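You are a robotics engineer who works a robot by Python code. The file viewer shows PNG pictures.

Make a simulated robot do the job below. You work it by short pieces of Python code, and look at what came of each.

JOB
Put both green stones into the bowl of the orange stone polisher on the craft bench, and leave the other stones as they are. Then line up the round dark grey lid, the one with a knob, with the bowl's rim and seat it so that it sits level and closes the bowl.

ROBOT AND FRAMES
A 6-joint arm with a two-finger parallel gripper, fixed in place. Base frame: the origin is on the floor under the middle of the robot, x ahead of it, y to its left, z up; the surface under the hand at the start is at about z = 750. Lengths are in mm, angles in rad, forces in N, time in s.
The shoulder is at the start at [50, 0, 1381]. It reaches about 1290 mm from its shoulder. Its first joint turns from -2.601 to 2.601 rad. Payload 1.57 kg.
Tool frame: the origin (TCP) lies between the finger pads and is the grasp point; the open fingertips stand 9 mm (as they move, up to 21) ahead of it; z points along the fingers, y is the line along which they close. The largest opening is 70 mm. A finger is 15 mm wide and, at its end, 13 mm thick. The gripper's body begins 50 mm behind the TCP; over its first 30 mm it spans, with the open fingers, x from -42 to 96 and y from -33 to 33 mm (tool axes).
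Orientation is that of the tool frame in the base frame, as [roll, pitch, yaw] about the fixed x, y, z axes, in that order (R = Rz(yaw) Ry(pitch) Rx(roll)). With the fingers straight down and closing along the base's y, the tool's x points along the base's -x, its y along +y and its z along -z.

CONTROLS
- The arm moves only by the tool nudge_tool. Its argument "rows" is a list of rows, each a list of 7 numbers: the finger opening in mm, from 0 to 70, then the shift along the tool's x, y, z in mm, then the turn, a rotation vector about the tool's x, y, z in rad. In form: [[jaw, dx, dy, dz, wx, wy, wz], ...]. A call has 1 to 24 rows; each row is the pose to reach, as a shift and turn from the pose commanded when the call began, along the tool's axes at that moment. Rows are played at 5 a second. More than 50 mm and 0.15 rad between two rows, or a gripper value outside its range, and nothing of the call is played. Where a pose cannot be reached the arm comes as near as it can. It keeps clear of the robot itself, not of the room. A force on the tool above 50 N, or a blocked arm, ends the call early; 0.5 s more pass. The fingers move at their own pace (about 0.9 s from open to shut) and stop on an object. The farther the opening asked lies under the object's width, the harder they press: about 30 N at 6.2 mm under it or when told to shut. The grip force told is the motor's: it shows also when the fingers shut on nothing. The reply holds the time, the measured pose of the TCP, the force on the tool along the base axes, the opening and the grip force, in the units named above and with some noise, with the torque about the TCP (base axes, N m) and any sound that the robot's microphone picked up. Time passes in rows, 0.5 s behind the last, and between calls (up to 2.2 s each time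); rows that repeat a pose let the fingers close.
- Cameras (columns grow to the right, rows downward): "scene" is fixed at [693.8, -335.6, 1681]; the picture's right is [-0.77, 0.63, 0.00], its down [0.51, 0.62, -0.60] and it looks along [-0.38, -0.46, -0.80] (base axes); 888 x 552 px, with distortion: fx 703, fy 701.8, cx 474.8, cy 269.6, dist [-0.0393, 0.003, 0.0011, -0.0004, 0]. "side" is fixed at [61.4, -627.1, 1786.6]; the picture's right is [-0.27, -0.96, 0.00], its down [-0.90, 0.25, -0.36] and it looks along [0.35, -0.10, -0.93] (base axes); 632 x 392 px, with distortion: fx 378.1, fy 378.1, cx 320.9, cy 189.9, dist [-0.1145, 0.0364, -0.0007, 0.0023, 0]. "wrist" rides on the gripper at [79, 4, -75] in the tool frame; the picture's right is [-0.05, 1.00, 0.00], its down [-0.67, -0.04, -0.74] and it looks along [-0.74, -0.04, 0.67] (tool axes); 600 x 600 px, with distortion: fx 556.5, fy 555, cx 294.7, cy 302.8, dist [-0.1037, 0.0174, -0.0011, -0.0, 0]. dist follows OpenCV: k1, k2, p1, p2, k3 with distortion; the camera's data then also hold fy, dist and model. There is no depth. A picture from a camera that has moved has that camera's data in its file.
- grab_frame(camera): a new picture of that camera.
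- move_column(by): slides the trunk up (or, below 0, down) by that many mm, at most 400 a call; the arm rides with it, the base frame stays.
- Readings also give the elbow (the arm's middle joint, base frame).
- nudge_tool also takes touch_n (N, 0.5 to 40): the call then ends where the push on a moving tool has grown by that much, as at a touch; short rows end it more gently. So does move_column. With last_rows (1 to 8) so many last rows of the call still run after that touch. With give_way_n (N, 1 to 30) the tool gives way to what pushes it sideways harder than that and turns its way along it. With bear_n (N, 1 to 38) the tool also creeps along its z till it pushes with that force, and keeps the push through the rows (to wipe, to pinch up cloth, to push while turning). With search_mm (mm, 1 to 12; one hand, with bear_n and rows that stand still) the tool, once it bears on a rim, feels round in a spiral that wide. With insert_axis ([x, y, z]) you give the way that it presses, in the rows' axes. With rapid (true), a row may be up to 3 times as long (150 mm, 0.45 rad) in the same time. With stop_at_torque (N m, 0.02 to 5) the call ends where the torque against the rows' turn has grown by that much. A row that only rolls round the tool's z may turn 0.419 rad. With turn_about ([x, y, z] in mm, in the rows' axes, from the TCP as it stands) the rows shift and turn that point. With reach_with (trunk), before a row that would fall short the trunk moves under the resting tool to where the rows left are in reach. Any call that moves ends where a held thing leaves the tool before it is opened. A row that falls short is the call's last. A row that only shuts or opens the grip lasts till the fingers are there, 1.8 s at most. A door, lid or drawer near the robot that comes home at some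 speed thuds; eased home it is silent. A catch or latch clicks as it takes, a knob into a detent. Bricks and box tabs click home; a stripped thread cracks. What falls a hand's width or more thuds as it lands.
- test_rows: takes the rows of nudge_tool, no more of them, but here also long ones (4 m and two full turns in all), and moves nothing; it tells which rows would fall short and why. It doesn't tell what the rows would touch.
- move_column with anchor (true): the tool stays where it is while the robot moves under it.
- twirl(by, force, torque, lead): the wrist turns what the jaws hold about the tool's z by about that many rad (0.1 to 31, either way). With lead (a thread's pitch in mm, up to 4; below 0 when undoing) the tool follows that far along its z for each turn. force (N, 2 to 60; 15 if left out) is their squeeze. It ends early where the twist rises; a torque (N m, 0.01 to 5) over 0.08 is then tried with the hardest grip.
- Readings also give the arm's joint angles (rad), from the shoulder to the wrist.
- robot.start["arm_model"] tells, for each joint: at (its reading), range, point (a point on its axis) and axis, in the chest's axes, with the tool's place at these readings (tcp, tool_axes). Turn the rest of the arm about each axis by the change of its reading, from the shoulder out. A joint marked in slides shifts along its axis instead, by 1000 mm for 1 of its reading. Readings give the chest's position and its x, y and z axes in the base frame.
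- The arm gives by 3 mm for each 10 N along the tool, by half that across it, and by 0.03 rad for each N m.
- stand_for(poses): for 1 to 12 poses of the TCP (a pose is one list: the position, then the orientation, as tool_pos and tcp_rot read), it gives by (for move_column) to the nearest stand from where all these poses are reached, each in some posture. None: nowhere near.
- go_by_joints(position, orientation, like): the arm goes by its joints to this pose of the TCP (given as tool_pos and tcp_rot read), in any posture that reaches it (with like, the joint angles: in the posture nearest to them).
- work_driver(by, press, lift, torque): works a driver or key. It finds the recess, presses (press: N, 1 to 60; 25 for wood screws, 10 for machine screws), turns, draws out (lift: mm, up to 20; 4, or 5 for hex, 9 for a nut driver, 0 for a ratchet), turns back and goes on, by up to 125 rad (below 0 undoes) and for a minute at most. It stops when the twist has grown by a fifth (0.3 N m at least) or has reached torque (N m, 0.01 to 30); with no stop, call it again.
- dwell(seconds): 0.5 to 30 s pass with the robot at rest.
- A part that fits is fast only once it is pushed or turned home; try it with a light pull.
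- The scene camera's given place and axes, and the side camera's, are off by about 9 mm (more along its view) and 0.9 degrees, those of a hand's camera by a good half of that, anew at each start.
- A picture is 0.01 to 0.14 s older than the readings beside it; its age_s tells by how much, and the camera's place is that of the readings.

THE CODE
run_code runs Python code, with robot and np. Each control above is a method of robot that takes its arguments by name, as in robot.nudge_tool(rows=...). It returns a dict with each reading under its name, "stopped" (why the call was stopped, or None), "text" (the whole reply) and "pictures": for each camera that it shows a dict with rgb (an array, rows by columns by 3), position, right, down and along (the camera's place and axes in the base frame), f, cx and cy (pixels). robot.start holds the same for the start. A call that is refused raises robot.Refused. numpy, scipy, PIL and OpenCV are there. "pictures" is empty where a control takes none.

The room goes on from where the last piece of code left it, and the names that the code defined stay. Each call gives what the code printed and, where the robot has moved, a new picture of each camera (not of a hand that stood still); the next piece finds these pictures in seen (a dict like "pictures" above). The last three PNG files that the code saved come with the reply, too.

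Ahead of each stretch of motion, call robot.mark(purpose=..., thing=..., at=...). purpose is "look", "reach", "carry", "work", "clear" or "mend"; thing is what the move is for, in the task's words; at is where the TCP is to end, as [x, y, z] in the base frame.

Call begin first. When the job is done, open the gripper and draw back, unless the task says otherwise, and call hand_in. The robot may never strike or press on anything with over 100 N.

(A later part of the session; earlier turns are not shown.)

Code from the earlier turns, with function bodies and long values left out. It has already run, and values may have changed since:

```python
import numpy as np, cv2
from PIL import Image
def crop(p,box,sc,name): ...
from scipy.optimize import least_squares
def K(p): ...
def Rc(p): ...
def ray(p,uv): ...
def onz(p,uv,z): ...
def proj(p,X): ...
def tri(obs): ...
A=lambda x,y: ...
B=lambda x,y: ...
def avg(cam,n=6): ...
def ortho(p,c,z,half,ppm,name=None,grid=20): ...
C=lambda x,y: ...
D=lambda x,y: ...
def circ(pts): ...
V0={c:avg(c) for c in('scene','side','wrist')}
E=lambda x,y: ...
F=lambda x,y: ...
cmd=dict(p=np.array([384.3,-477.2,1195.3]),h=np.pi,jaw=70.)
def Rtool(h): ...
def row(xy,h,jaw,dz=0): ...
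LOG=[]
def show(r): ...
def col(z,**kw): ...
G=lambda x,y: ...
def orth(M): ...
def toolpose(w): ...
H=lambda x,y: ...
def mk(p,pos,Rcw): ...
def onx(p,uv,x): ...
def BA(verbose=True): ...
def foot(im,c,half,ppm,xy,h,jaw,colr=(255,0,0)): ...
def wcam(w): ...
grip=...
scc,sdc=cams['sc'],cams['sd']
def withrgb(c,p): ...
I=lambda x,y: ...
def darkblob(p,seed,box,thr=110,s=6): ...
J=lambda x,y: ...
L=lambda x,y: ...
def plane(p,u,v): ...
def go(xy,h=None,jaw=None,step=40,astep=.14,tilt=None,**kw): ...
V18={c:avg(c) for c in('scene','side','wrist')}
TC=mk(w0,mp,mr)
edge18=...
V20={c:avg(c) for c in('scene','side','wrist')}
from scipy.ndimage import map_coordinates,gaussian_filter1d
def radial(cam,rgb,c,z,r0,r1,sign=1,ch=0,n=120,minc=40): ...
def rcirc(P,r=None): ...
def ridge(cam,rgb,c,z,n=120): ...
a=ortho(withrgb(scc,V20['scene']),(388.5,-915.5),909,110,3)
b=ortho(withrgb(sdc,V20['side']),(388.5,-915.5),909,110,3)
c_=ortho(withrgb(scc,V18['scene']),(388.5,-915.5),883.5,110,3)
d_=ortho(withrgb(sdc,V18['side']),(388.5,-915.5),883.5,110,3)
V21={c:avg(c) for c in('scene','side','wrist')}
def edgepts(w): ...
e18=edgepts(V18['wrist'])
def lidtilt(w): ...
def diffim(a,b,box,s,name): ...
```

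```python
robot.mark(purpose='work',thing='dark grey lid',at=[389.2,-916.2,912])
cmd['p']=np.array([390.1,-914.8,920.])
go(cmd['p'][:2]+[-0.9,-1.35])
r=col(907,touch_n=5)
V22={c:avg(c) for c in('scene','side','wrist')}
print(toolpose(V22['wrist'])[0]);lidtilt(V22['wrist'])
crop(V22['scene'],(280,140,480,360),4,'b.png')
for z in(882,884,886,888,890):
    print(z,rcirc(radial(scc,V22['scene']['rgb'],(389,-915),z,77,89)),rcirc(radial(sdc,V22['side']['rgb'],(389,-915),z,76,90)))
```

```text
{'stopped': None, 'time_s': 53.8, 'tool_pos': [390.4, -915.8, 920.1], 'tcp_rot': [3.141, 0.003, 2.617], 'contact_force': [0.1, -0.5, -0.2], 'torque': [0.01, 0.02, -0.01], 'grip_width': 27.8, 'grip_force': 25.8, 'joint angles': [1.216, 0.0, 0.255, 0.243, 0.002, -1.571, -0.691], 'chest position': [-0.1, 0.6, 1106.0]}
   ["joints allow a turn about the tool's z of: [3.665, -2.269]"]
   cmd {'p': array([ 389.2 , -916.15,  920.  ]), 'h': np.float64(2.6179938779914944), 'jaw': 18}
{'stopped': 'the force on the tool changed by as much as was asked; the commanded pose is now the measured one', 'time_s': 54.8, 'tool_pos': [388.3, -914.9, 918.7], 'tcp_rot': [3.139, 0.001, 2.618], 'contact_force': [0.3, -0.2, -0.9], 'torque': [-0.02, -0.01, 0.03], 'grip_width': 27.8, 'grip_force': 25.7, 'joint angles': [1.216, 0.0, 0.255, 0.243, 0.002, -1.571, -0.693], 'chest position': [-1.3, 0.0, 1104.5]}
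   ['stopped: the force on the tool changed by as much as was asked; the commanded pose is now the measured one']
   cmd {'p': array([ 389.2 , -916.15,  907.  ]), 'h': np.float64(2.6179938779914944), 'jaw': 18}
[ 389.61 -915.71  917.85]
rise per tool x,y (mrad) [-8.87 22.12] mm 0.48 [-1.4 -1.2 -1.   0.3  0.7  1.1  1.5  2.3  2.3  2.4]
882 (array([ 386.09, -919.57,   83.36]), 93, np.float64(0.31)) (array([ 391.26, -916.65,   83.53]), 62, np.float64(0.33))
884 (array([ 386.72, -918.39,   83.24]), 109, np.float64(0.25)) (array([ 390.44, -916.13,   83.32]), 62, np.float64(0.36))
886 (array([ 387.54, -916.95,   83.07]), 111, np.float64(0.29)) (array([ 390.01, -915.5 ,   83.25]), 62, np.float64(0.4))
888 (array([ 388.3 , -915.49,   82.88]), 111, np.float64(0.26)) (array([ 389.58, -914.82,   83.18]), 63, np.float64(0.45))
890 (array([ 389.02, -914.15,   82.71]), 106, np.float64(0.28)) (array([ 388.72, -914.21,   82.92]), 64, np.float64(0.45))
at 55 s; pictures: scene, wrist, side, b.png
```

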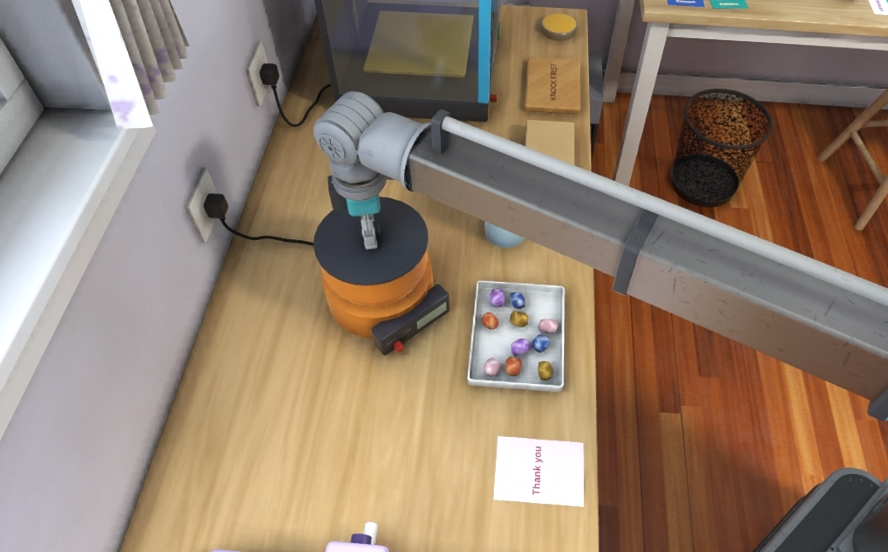

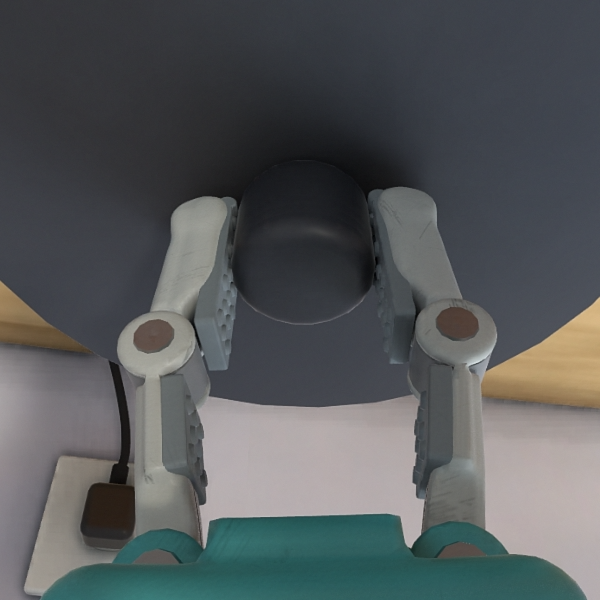

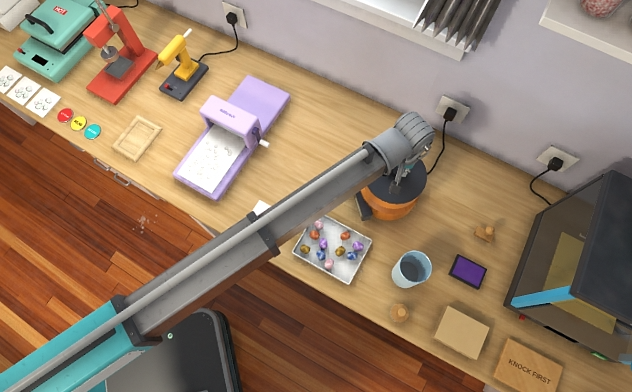

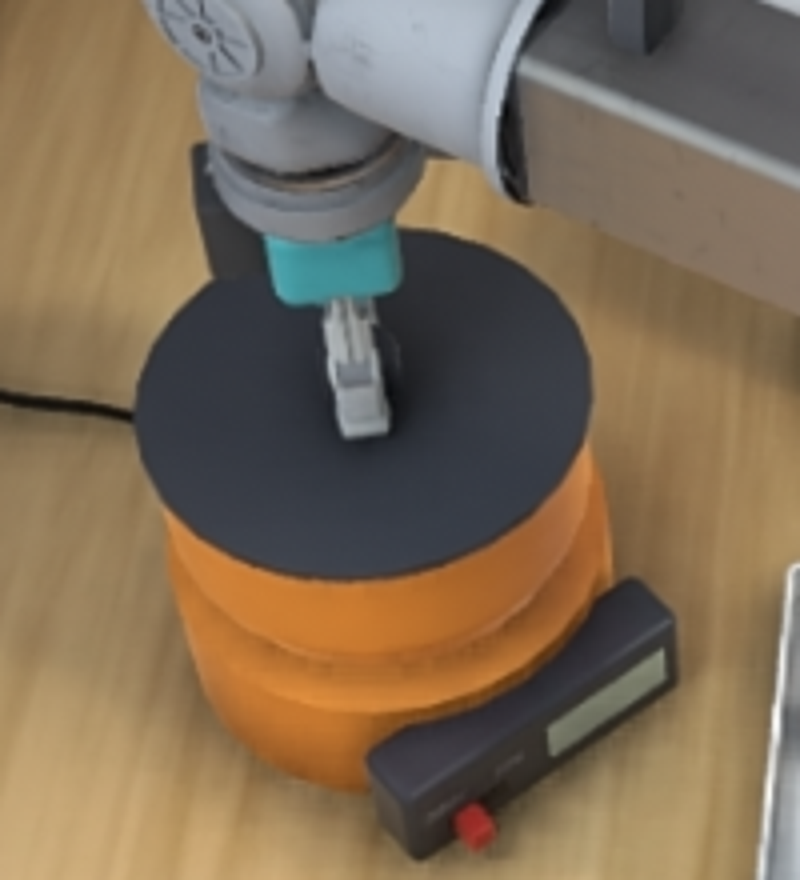

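```python
robot.mark(purpose='work',thing='dark grey lid',at=[387.6,-916.2,912])
cmd['p']=np.array([389.2,-915.5,918.4])
go(cmd['p'][:2]+[-1.6,-0.65])
V23={c:avg(c,3) for c in('scene','wrist')};lidtilt(V23['wrist'])
r=col(907,touch_n=6)
V24={c:avg(c) for c in('scene','side','wrist')}
print(toolpose(V24['wrist'])[0]);lidtilt(V24['wrist'])
crop(V24['scene'],(280,140,480,360),4,'b.png')
for z in(882,884,886,888,890):
    print(z,rcirc(radial(scc,V24['scene']['rgb'],(389,-915),z,77,89)),rcirc(radial(sdc,V24['side']['rgb'],(389,-915),z,76,90)))
```

```text
{'stopped': None, 'time_s': 55.3, 'tool_pos': [387.6, -916.7, 918.8], 'tcp_rot': [3.14, 0.001, 2.616], 'contact_force': [-0.6, -0.6, -0.5], 'torque': [-0.01, 0.0, -0.01], 'grip_width': 27.8, 'grip_force': 25.9, 'joint angles': [1.216, 0.0, 0.255, 0.243, 0.002, -1.571, -0.693], 'chest position': [-1.1, -0.5, 1104.6]}
   ["joints allow a turn about the tool's z of: [3.665, -2.269]"]
   cmd {'p': array([ 387.6 , -916.15,  918.4 ]), 'h': np.float64(2.6179938779914944), 'jaw': 18}
rise per tool x,y (mrad) [-9.97 23.49] mm 0.36 [-1.4 -1.2 -1.   0.3  0.7  1.1  1.5  2.3  2.3  2.4]
{'stopped': 'the force on the tool changed by as much as was asked; the commanded pose is now the measured one', 'time_s': 56.5, 'tool_pos': [389.2, -917.1, 914.5], 'tcp_rot': [-3.133, 0.002, 2.616], 'contact_force': [1.0, -0.1, 3.5], 'torque': [0.0, -0.08, -0.05], 'grip_width': 27.8, 'grip_force': 25.9, 'joint angles': [1.216, 0.0, 0.253, 0.243, -0.003, -1.562, -0.691], 'chest position': [-0.4, -1.2, 1099.4]}
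   ['stopped: the force on the tool changed by as much as was asked; the commanded pose is now the measured one']
   cmd {'p': array([ 387.6 , -916.15,  907.  ]), 'h': np.float64(2.6179938779914944), 'jaw': 18}
[ 389.66 -915.76  914.4 ]
rise per tool x,y (mrad) [2.95 8.96] mm 0.57 [-0.3 -0.3 -0.4  0.1  0.1  0.3  0.4  0.9  0.9  1.1]
882 (array([ 387.  , -918.15,   83.88]), 111, np.float64(0.38)) (array([ 390.37, -916.61,   83.61]), 63, np.float64(0.31))
884 (array([ 387.7 , -916.74,   83.72]), 108, np.float64(0.48)) (array([ 389.74, -916.  ,   83.49]), 62, np.float64(0.34))
886 (array([ 388.45, -915.29,   83.51]), 106, np.float64(0.5)) (array([ 389.19, -915.36,   83.42]), 63, np.float64(0.33))
888 (array([ 389.21, -913.82,   83.32]), 103, np.float64(0.41)) (array([ 388.58, -914.67,   83.27]), 63, np.float64(0.34))
890 (array([ 389.99, -912.41,   83.13]), 102, np.float64(0.42)) (array([ 387.66, -914.04,   82.95]), 63, np.float64(0.36))
at 56 s; pictures: scene, wrist, side, b.png
```

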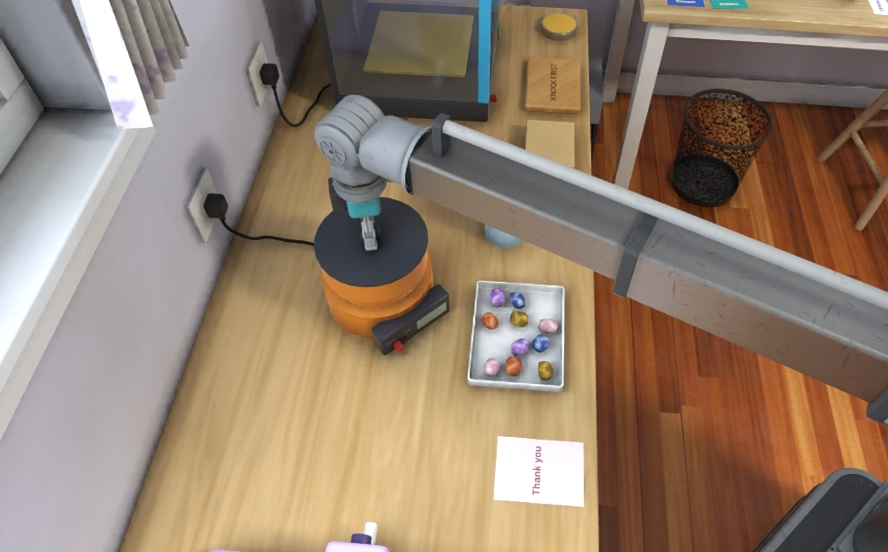

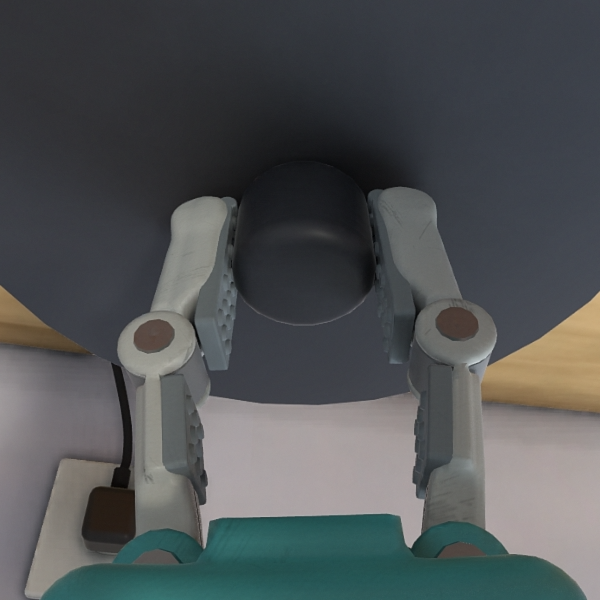

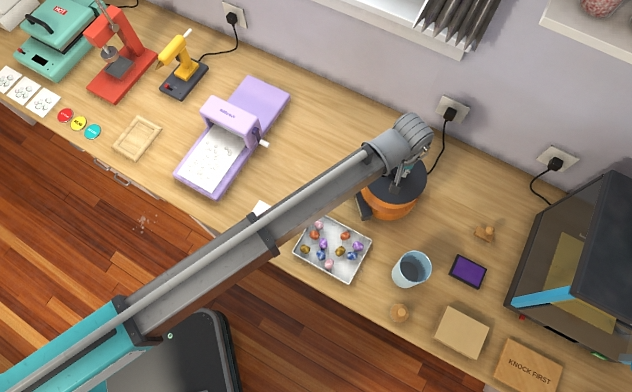

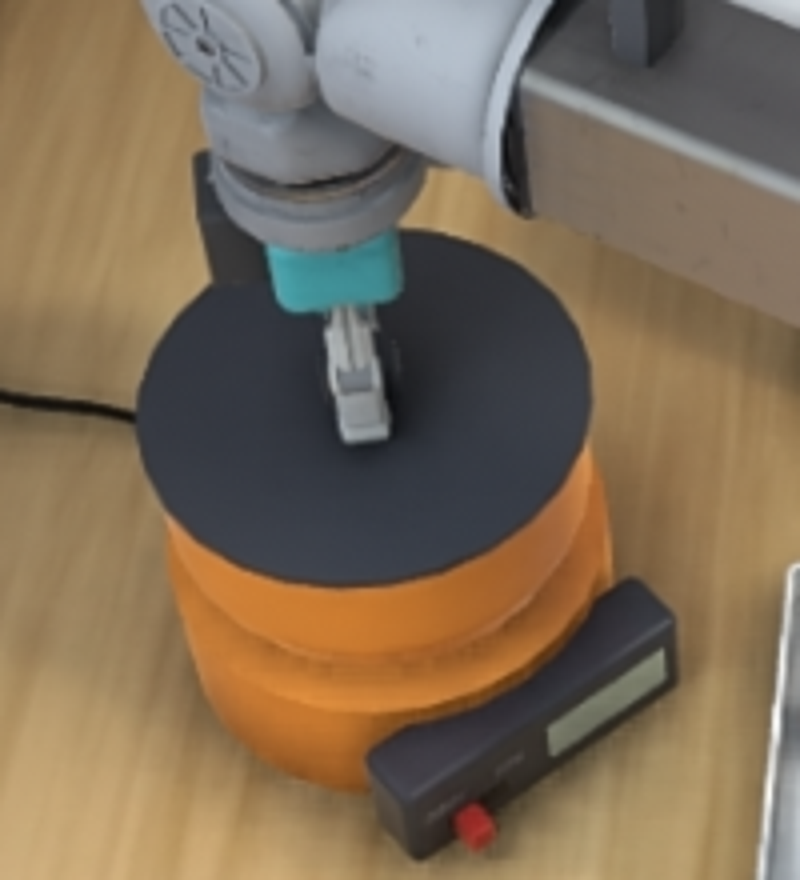

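```python
robot.mark(purpose='work',thing='dark grey lid',at=[389,-916.5,913])
cmd['p']=np.array([389.2,-916.6,914.2])
r=col(910.5,touch_n=20)
V25={c:avg(c) for c in('scene','side','wrist')}
print(toolpose(V25['wrist'])[0]);lidtilt(V25['wrist'])
diffim(V25['scene'],V24['scene'],(280,140,480,360),4,'a.png')
for z in(884,886,888):
    print(z,rcirc(radial(scc,V25['scene']['rgb'],(389,-915),z,77,89)),rcirc(radial(sdc,V25['side']['rgb'],(389,-915),z,76,90)))
```

```text
{'stopped': 'the force on the tool changed by as much as was asked; the commanded pose is now the measured one', 'time_s': 57.5, 'tool_pos': [389.3, -917.0, 914.4], 'tcp_rot': [-3.129, 0.003, 2.617], 'contact_force': [-0.9, 1.0, 13.2], 'torque': [-0.1, 0.07, 0.01], 'grip_width': 27.8, 'grip_force': 26.2, 'joint angles': [1.215, 0.0, 0.255, 0.243, -0.007, -1.562, -0.689], 'chest position': [-0.6, 2.1, 1099.3]}
   ['stopped: the force on the tool changed by as much as was asked; the commanded pose is now the measured one']
   cmd {'p': array([ 389.2, -916.6,  910.5]), 'h': np.float64(2.6179938779914944), 'jaw': 18}
[ 388.85 -916.91  913.61]
rise per tool x,y (mrad) [ 2.45 13.18] mm 0.66 [-0.5 -0.5 -0.5  0.1  0.2  0.4  0.7  1.2  1.3  1.5]
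884 (array([ 387.66, -916.78,   83.73]), 108, np.float64(0.47)) (array([ 389.75, -915.97,   83.48]), 63, np.float64(0.31))
886 (array([ 388.49, -915.28,   83.49]), 106, np.float64(0.49)) (array([ 389.14, -915.36,   83.39]), 62, np.float64(0.31))
888 (array([ 389.2 , -913.81,   83.31]), 103, np.float64(0.44)) (array([ 388.48, -914.67,   83.19]), 63, np.float64(0.35))
at 57 s; pictures: scene, wrist, side, a.png
```

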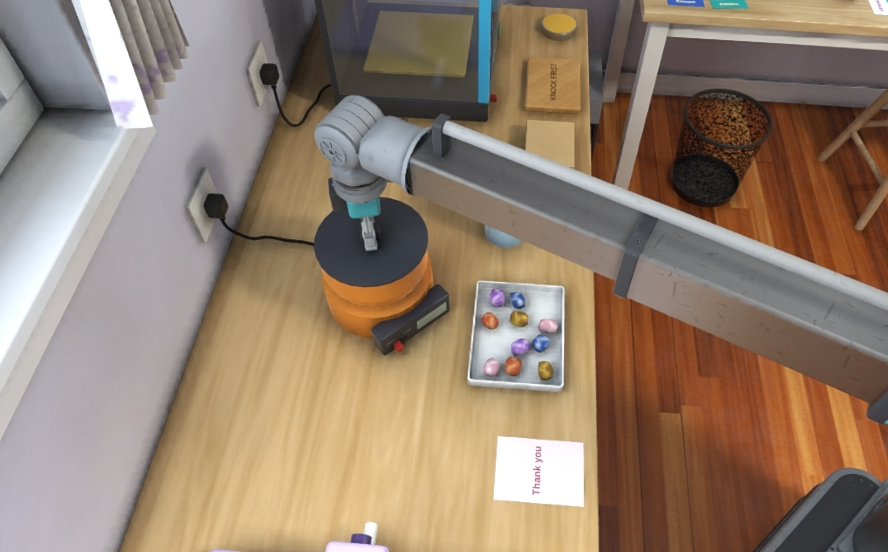

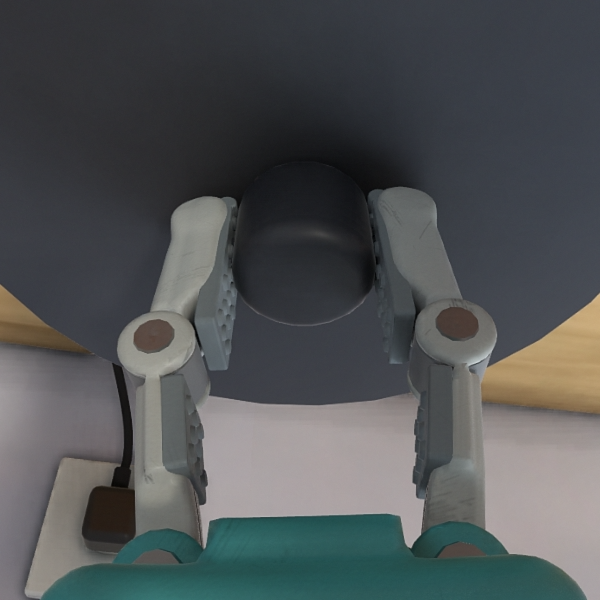

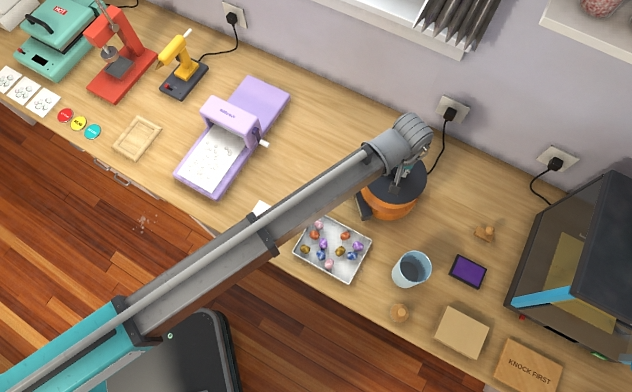

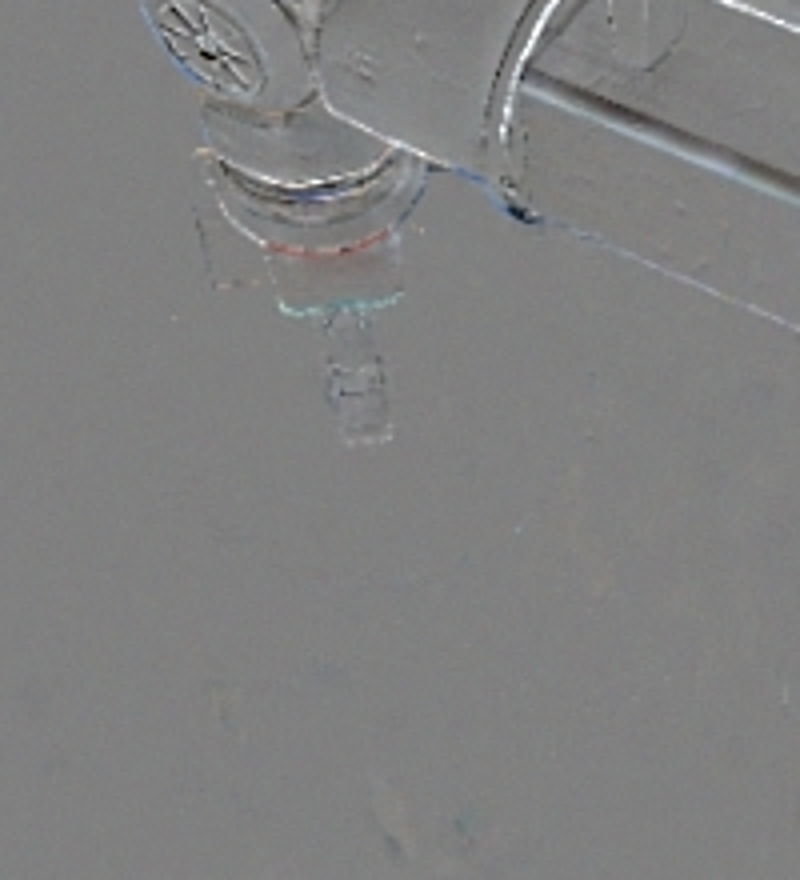

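```python
robot.mark(purpose='clear',thing='dark grey lid',at=[389,-917,1030])
cmd['p']=np.array([389.2,-916.9,914.])
grip(50)
col(1030)
V26={c:avg(c) for c in('scene','side','wrist')}
diffim(V26['scene'],V25['scene'],(280,140,480,360),4,'a.png')
crop(V26['scene'],(290,170,590,400),4,'b.png')
diffim(V26['scene'],V0['scene'],(140,100,620,552),2,'c.png')
for z in(884,886,888):
    print(z,rcirc(radial(scc,V26['scene']['rgb'],(389,-915),z,77,89)),rcirc(radial(sdc,V26['side']['rgb'],(389,-915),z,76,90)))
```

```text
{'stopped': None, 'time_s': 58.6, 'tool_pos': [389.3, -917.4, 912.5], 'tcp_rot': [-3.129, 0.003, 2.617], 'contact_force': [-0.2, 0.5, -0.1], 'torque': [0.0, -0.01, 0.01], 'grip_width': 49.7, 'grip_force': 0.0, 'joint angles': [1.215, 0.0, 0.255, 0.243, -0.007, -1.56, -0.689], 'chest position': [-0.2, 0.4, 1098.5]}
   ['mean force: [-0.1, -0.03, 2.5]', "joints allow a turn about the tool's z of: [3.665, -2.269]"]
   cmd {'p': array([ 389.2, -916.9,  914. ]), 'h': np.float64(2.6179938779914944), 'jaw': 50}
{'stopped': None, 'time_s': 60.5, 'tool_pos': [389.5, -917.8, 1028.7], 'tcp_rot': [-3.129, 0.003, 2.617], 'contact_force': [-1.0, 0.0, -0.3], 'torque': [0.03, 0.01, 0.0], 'grip_width': 49.7, 'grip_force': 0.1, 'joint angles': [1.215, 0.0, 0.253, 0.243, -0.007, -1.56, -0.689], 'chest position': [0.6, 0.1, 1213.5]}
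   cmd {'p': array([ 389.2, -916.9, 1030. ]), 'h': np.float64(2.6179938779914944), 'jaw': 50}
884 (array([ 387.62, -916.98,   83.87]), 118, np.float64(0.48)) (array([ 389.29, -916.22,   83.24]), 83, np.float64(0.34))
886 (array([ 388.3 , -915.51,   83.69]), 119, np.float64(0.5)) (array([ 388.58, -915.6 ,   83.1 ]), 82, np.float64(0.38))
888 (array([ 389.1 , -914.06,   83.48]), 118, np.float64(0.46)) (array([ 387.91, -914.93,   82.87]), 81, np.float64(0.38))
at 60 s; pictures: scene, wrist, side, a.png, b.png, c.png
```

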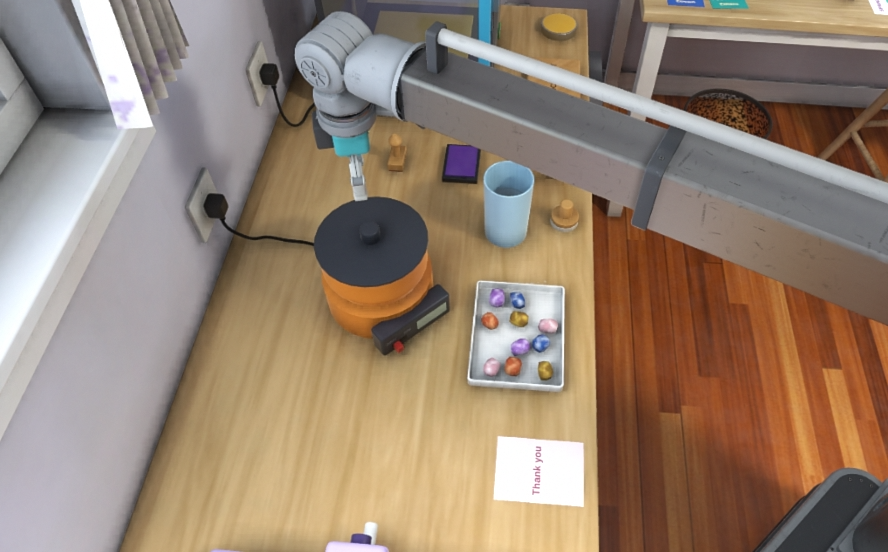

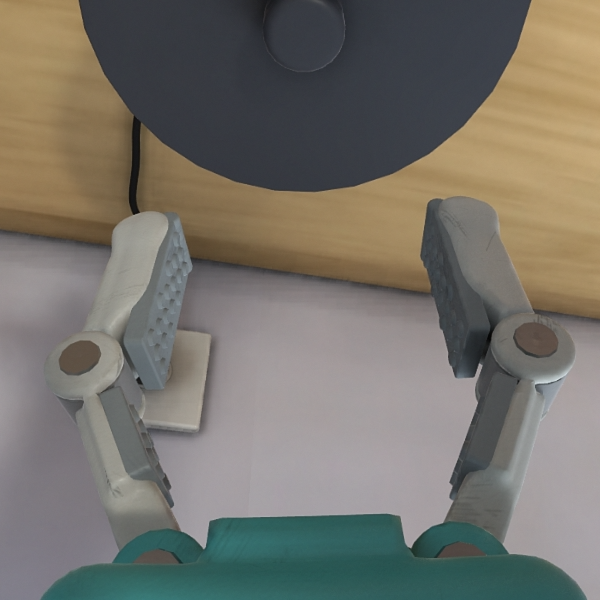

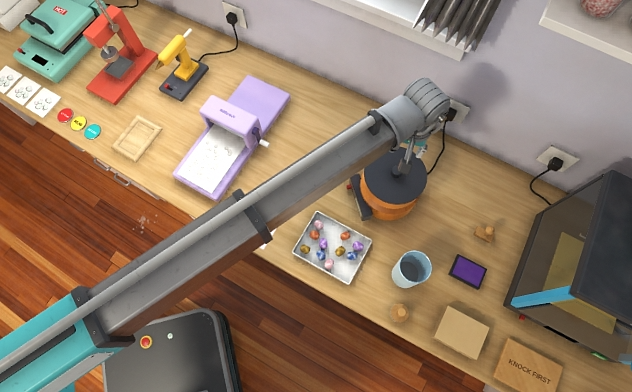

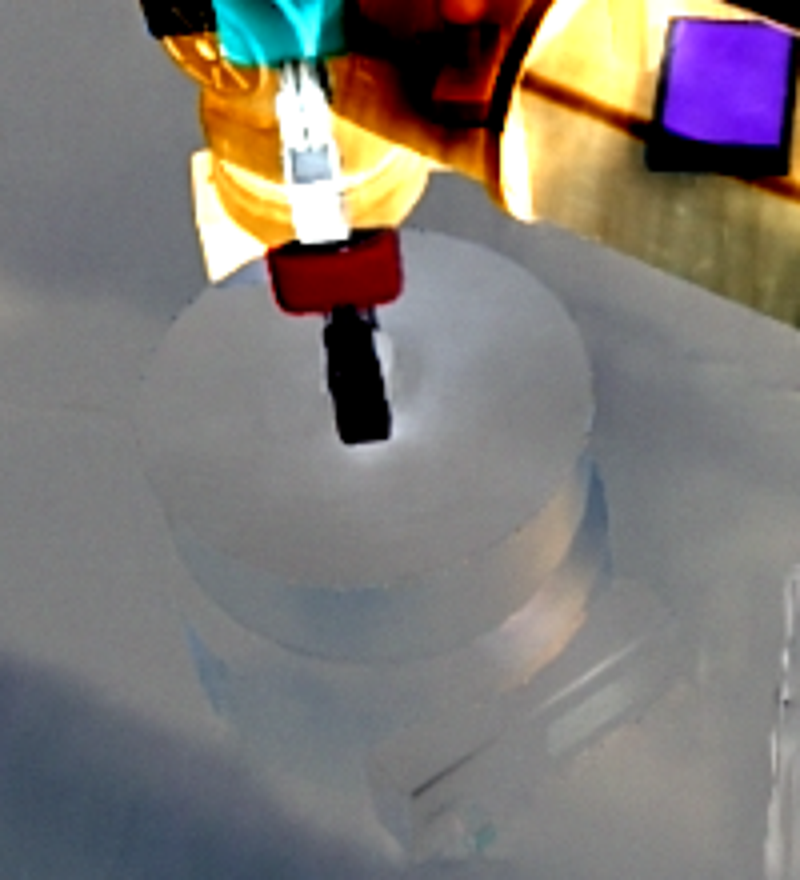

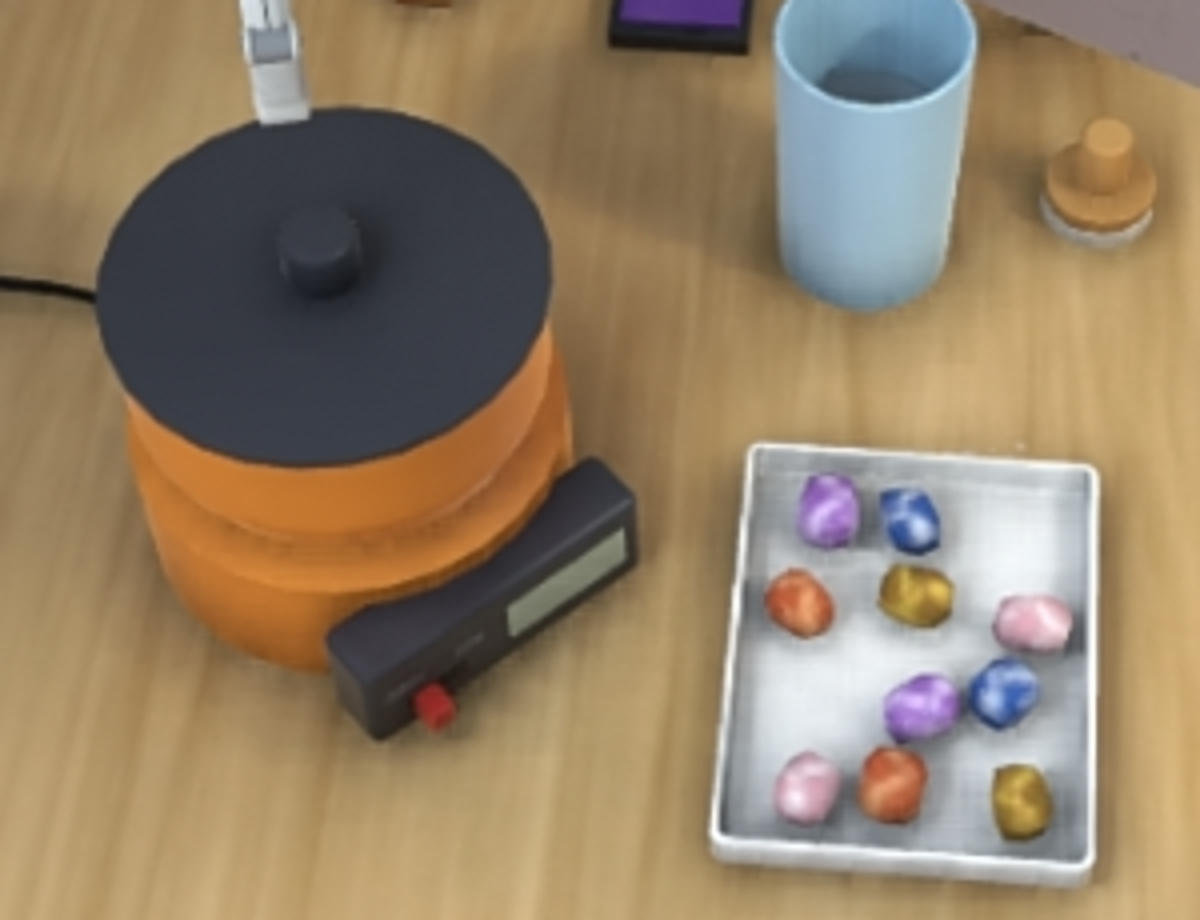

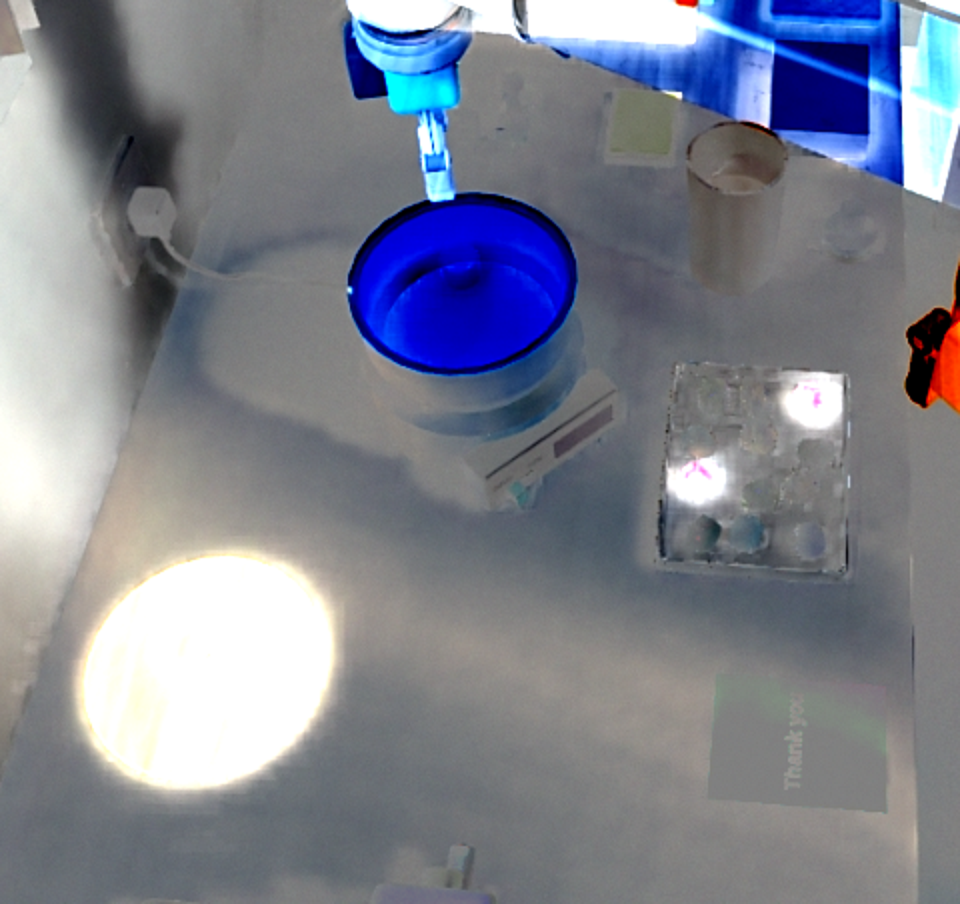

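Request:
hand_in()

```text
Handed in.
```

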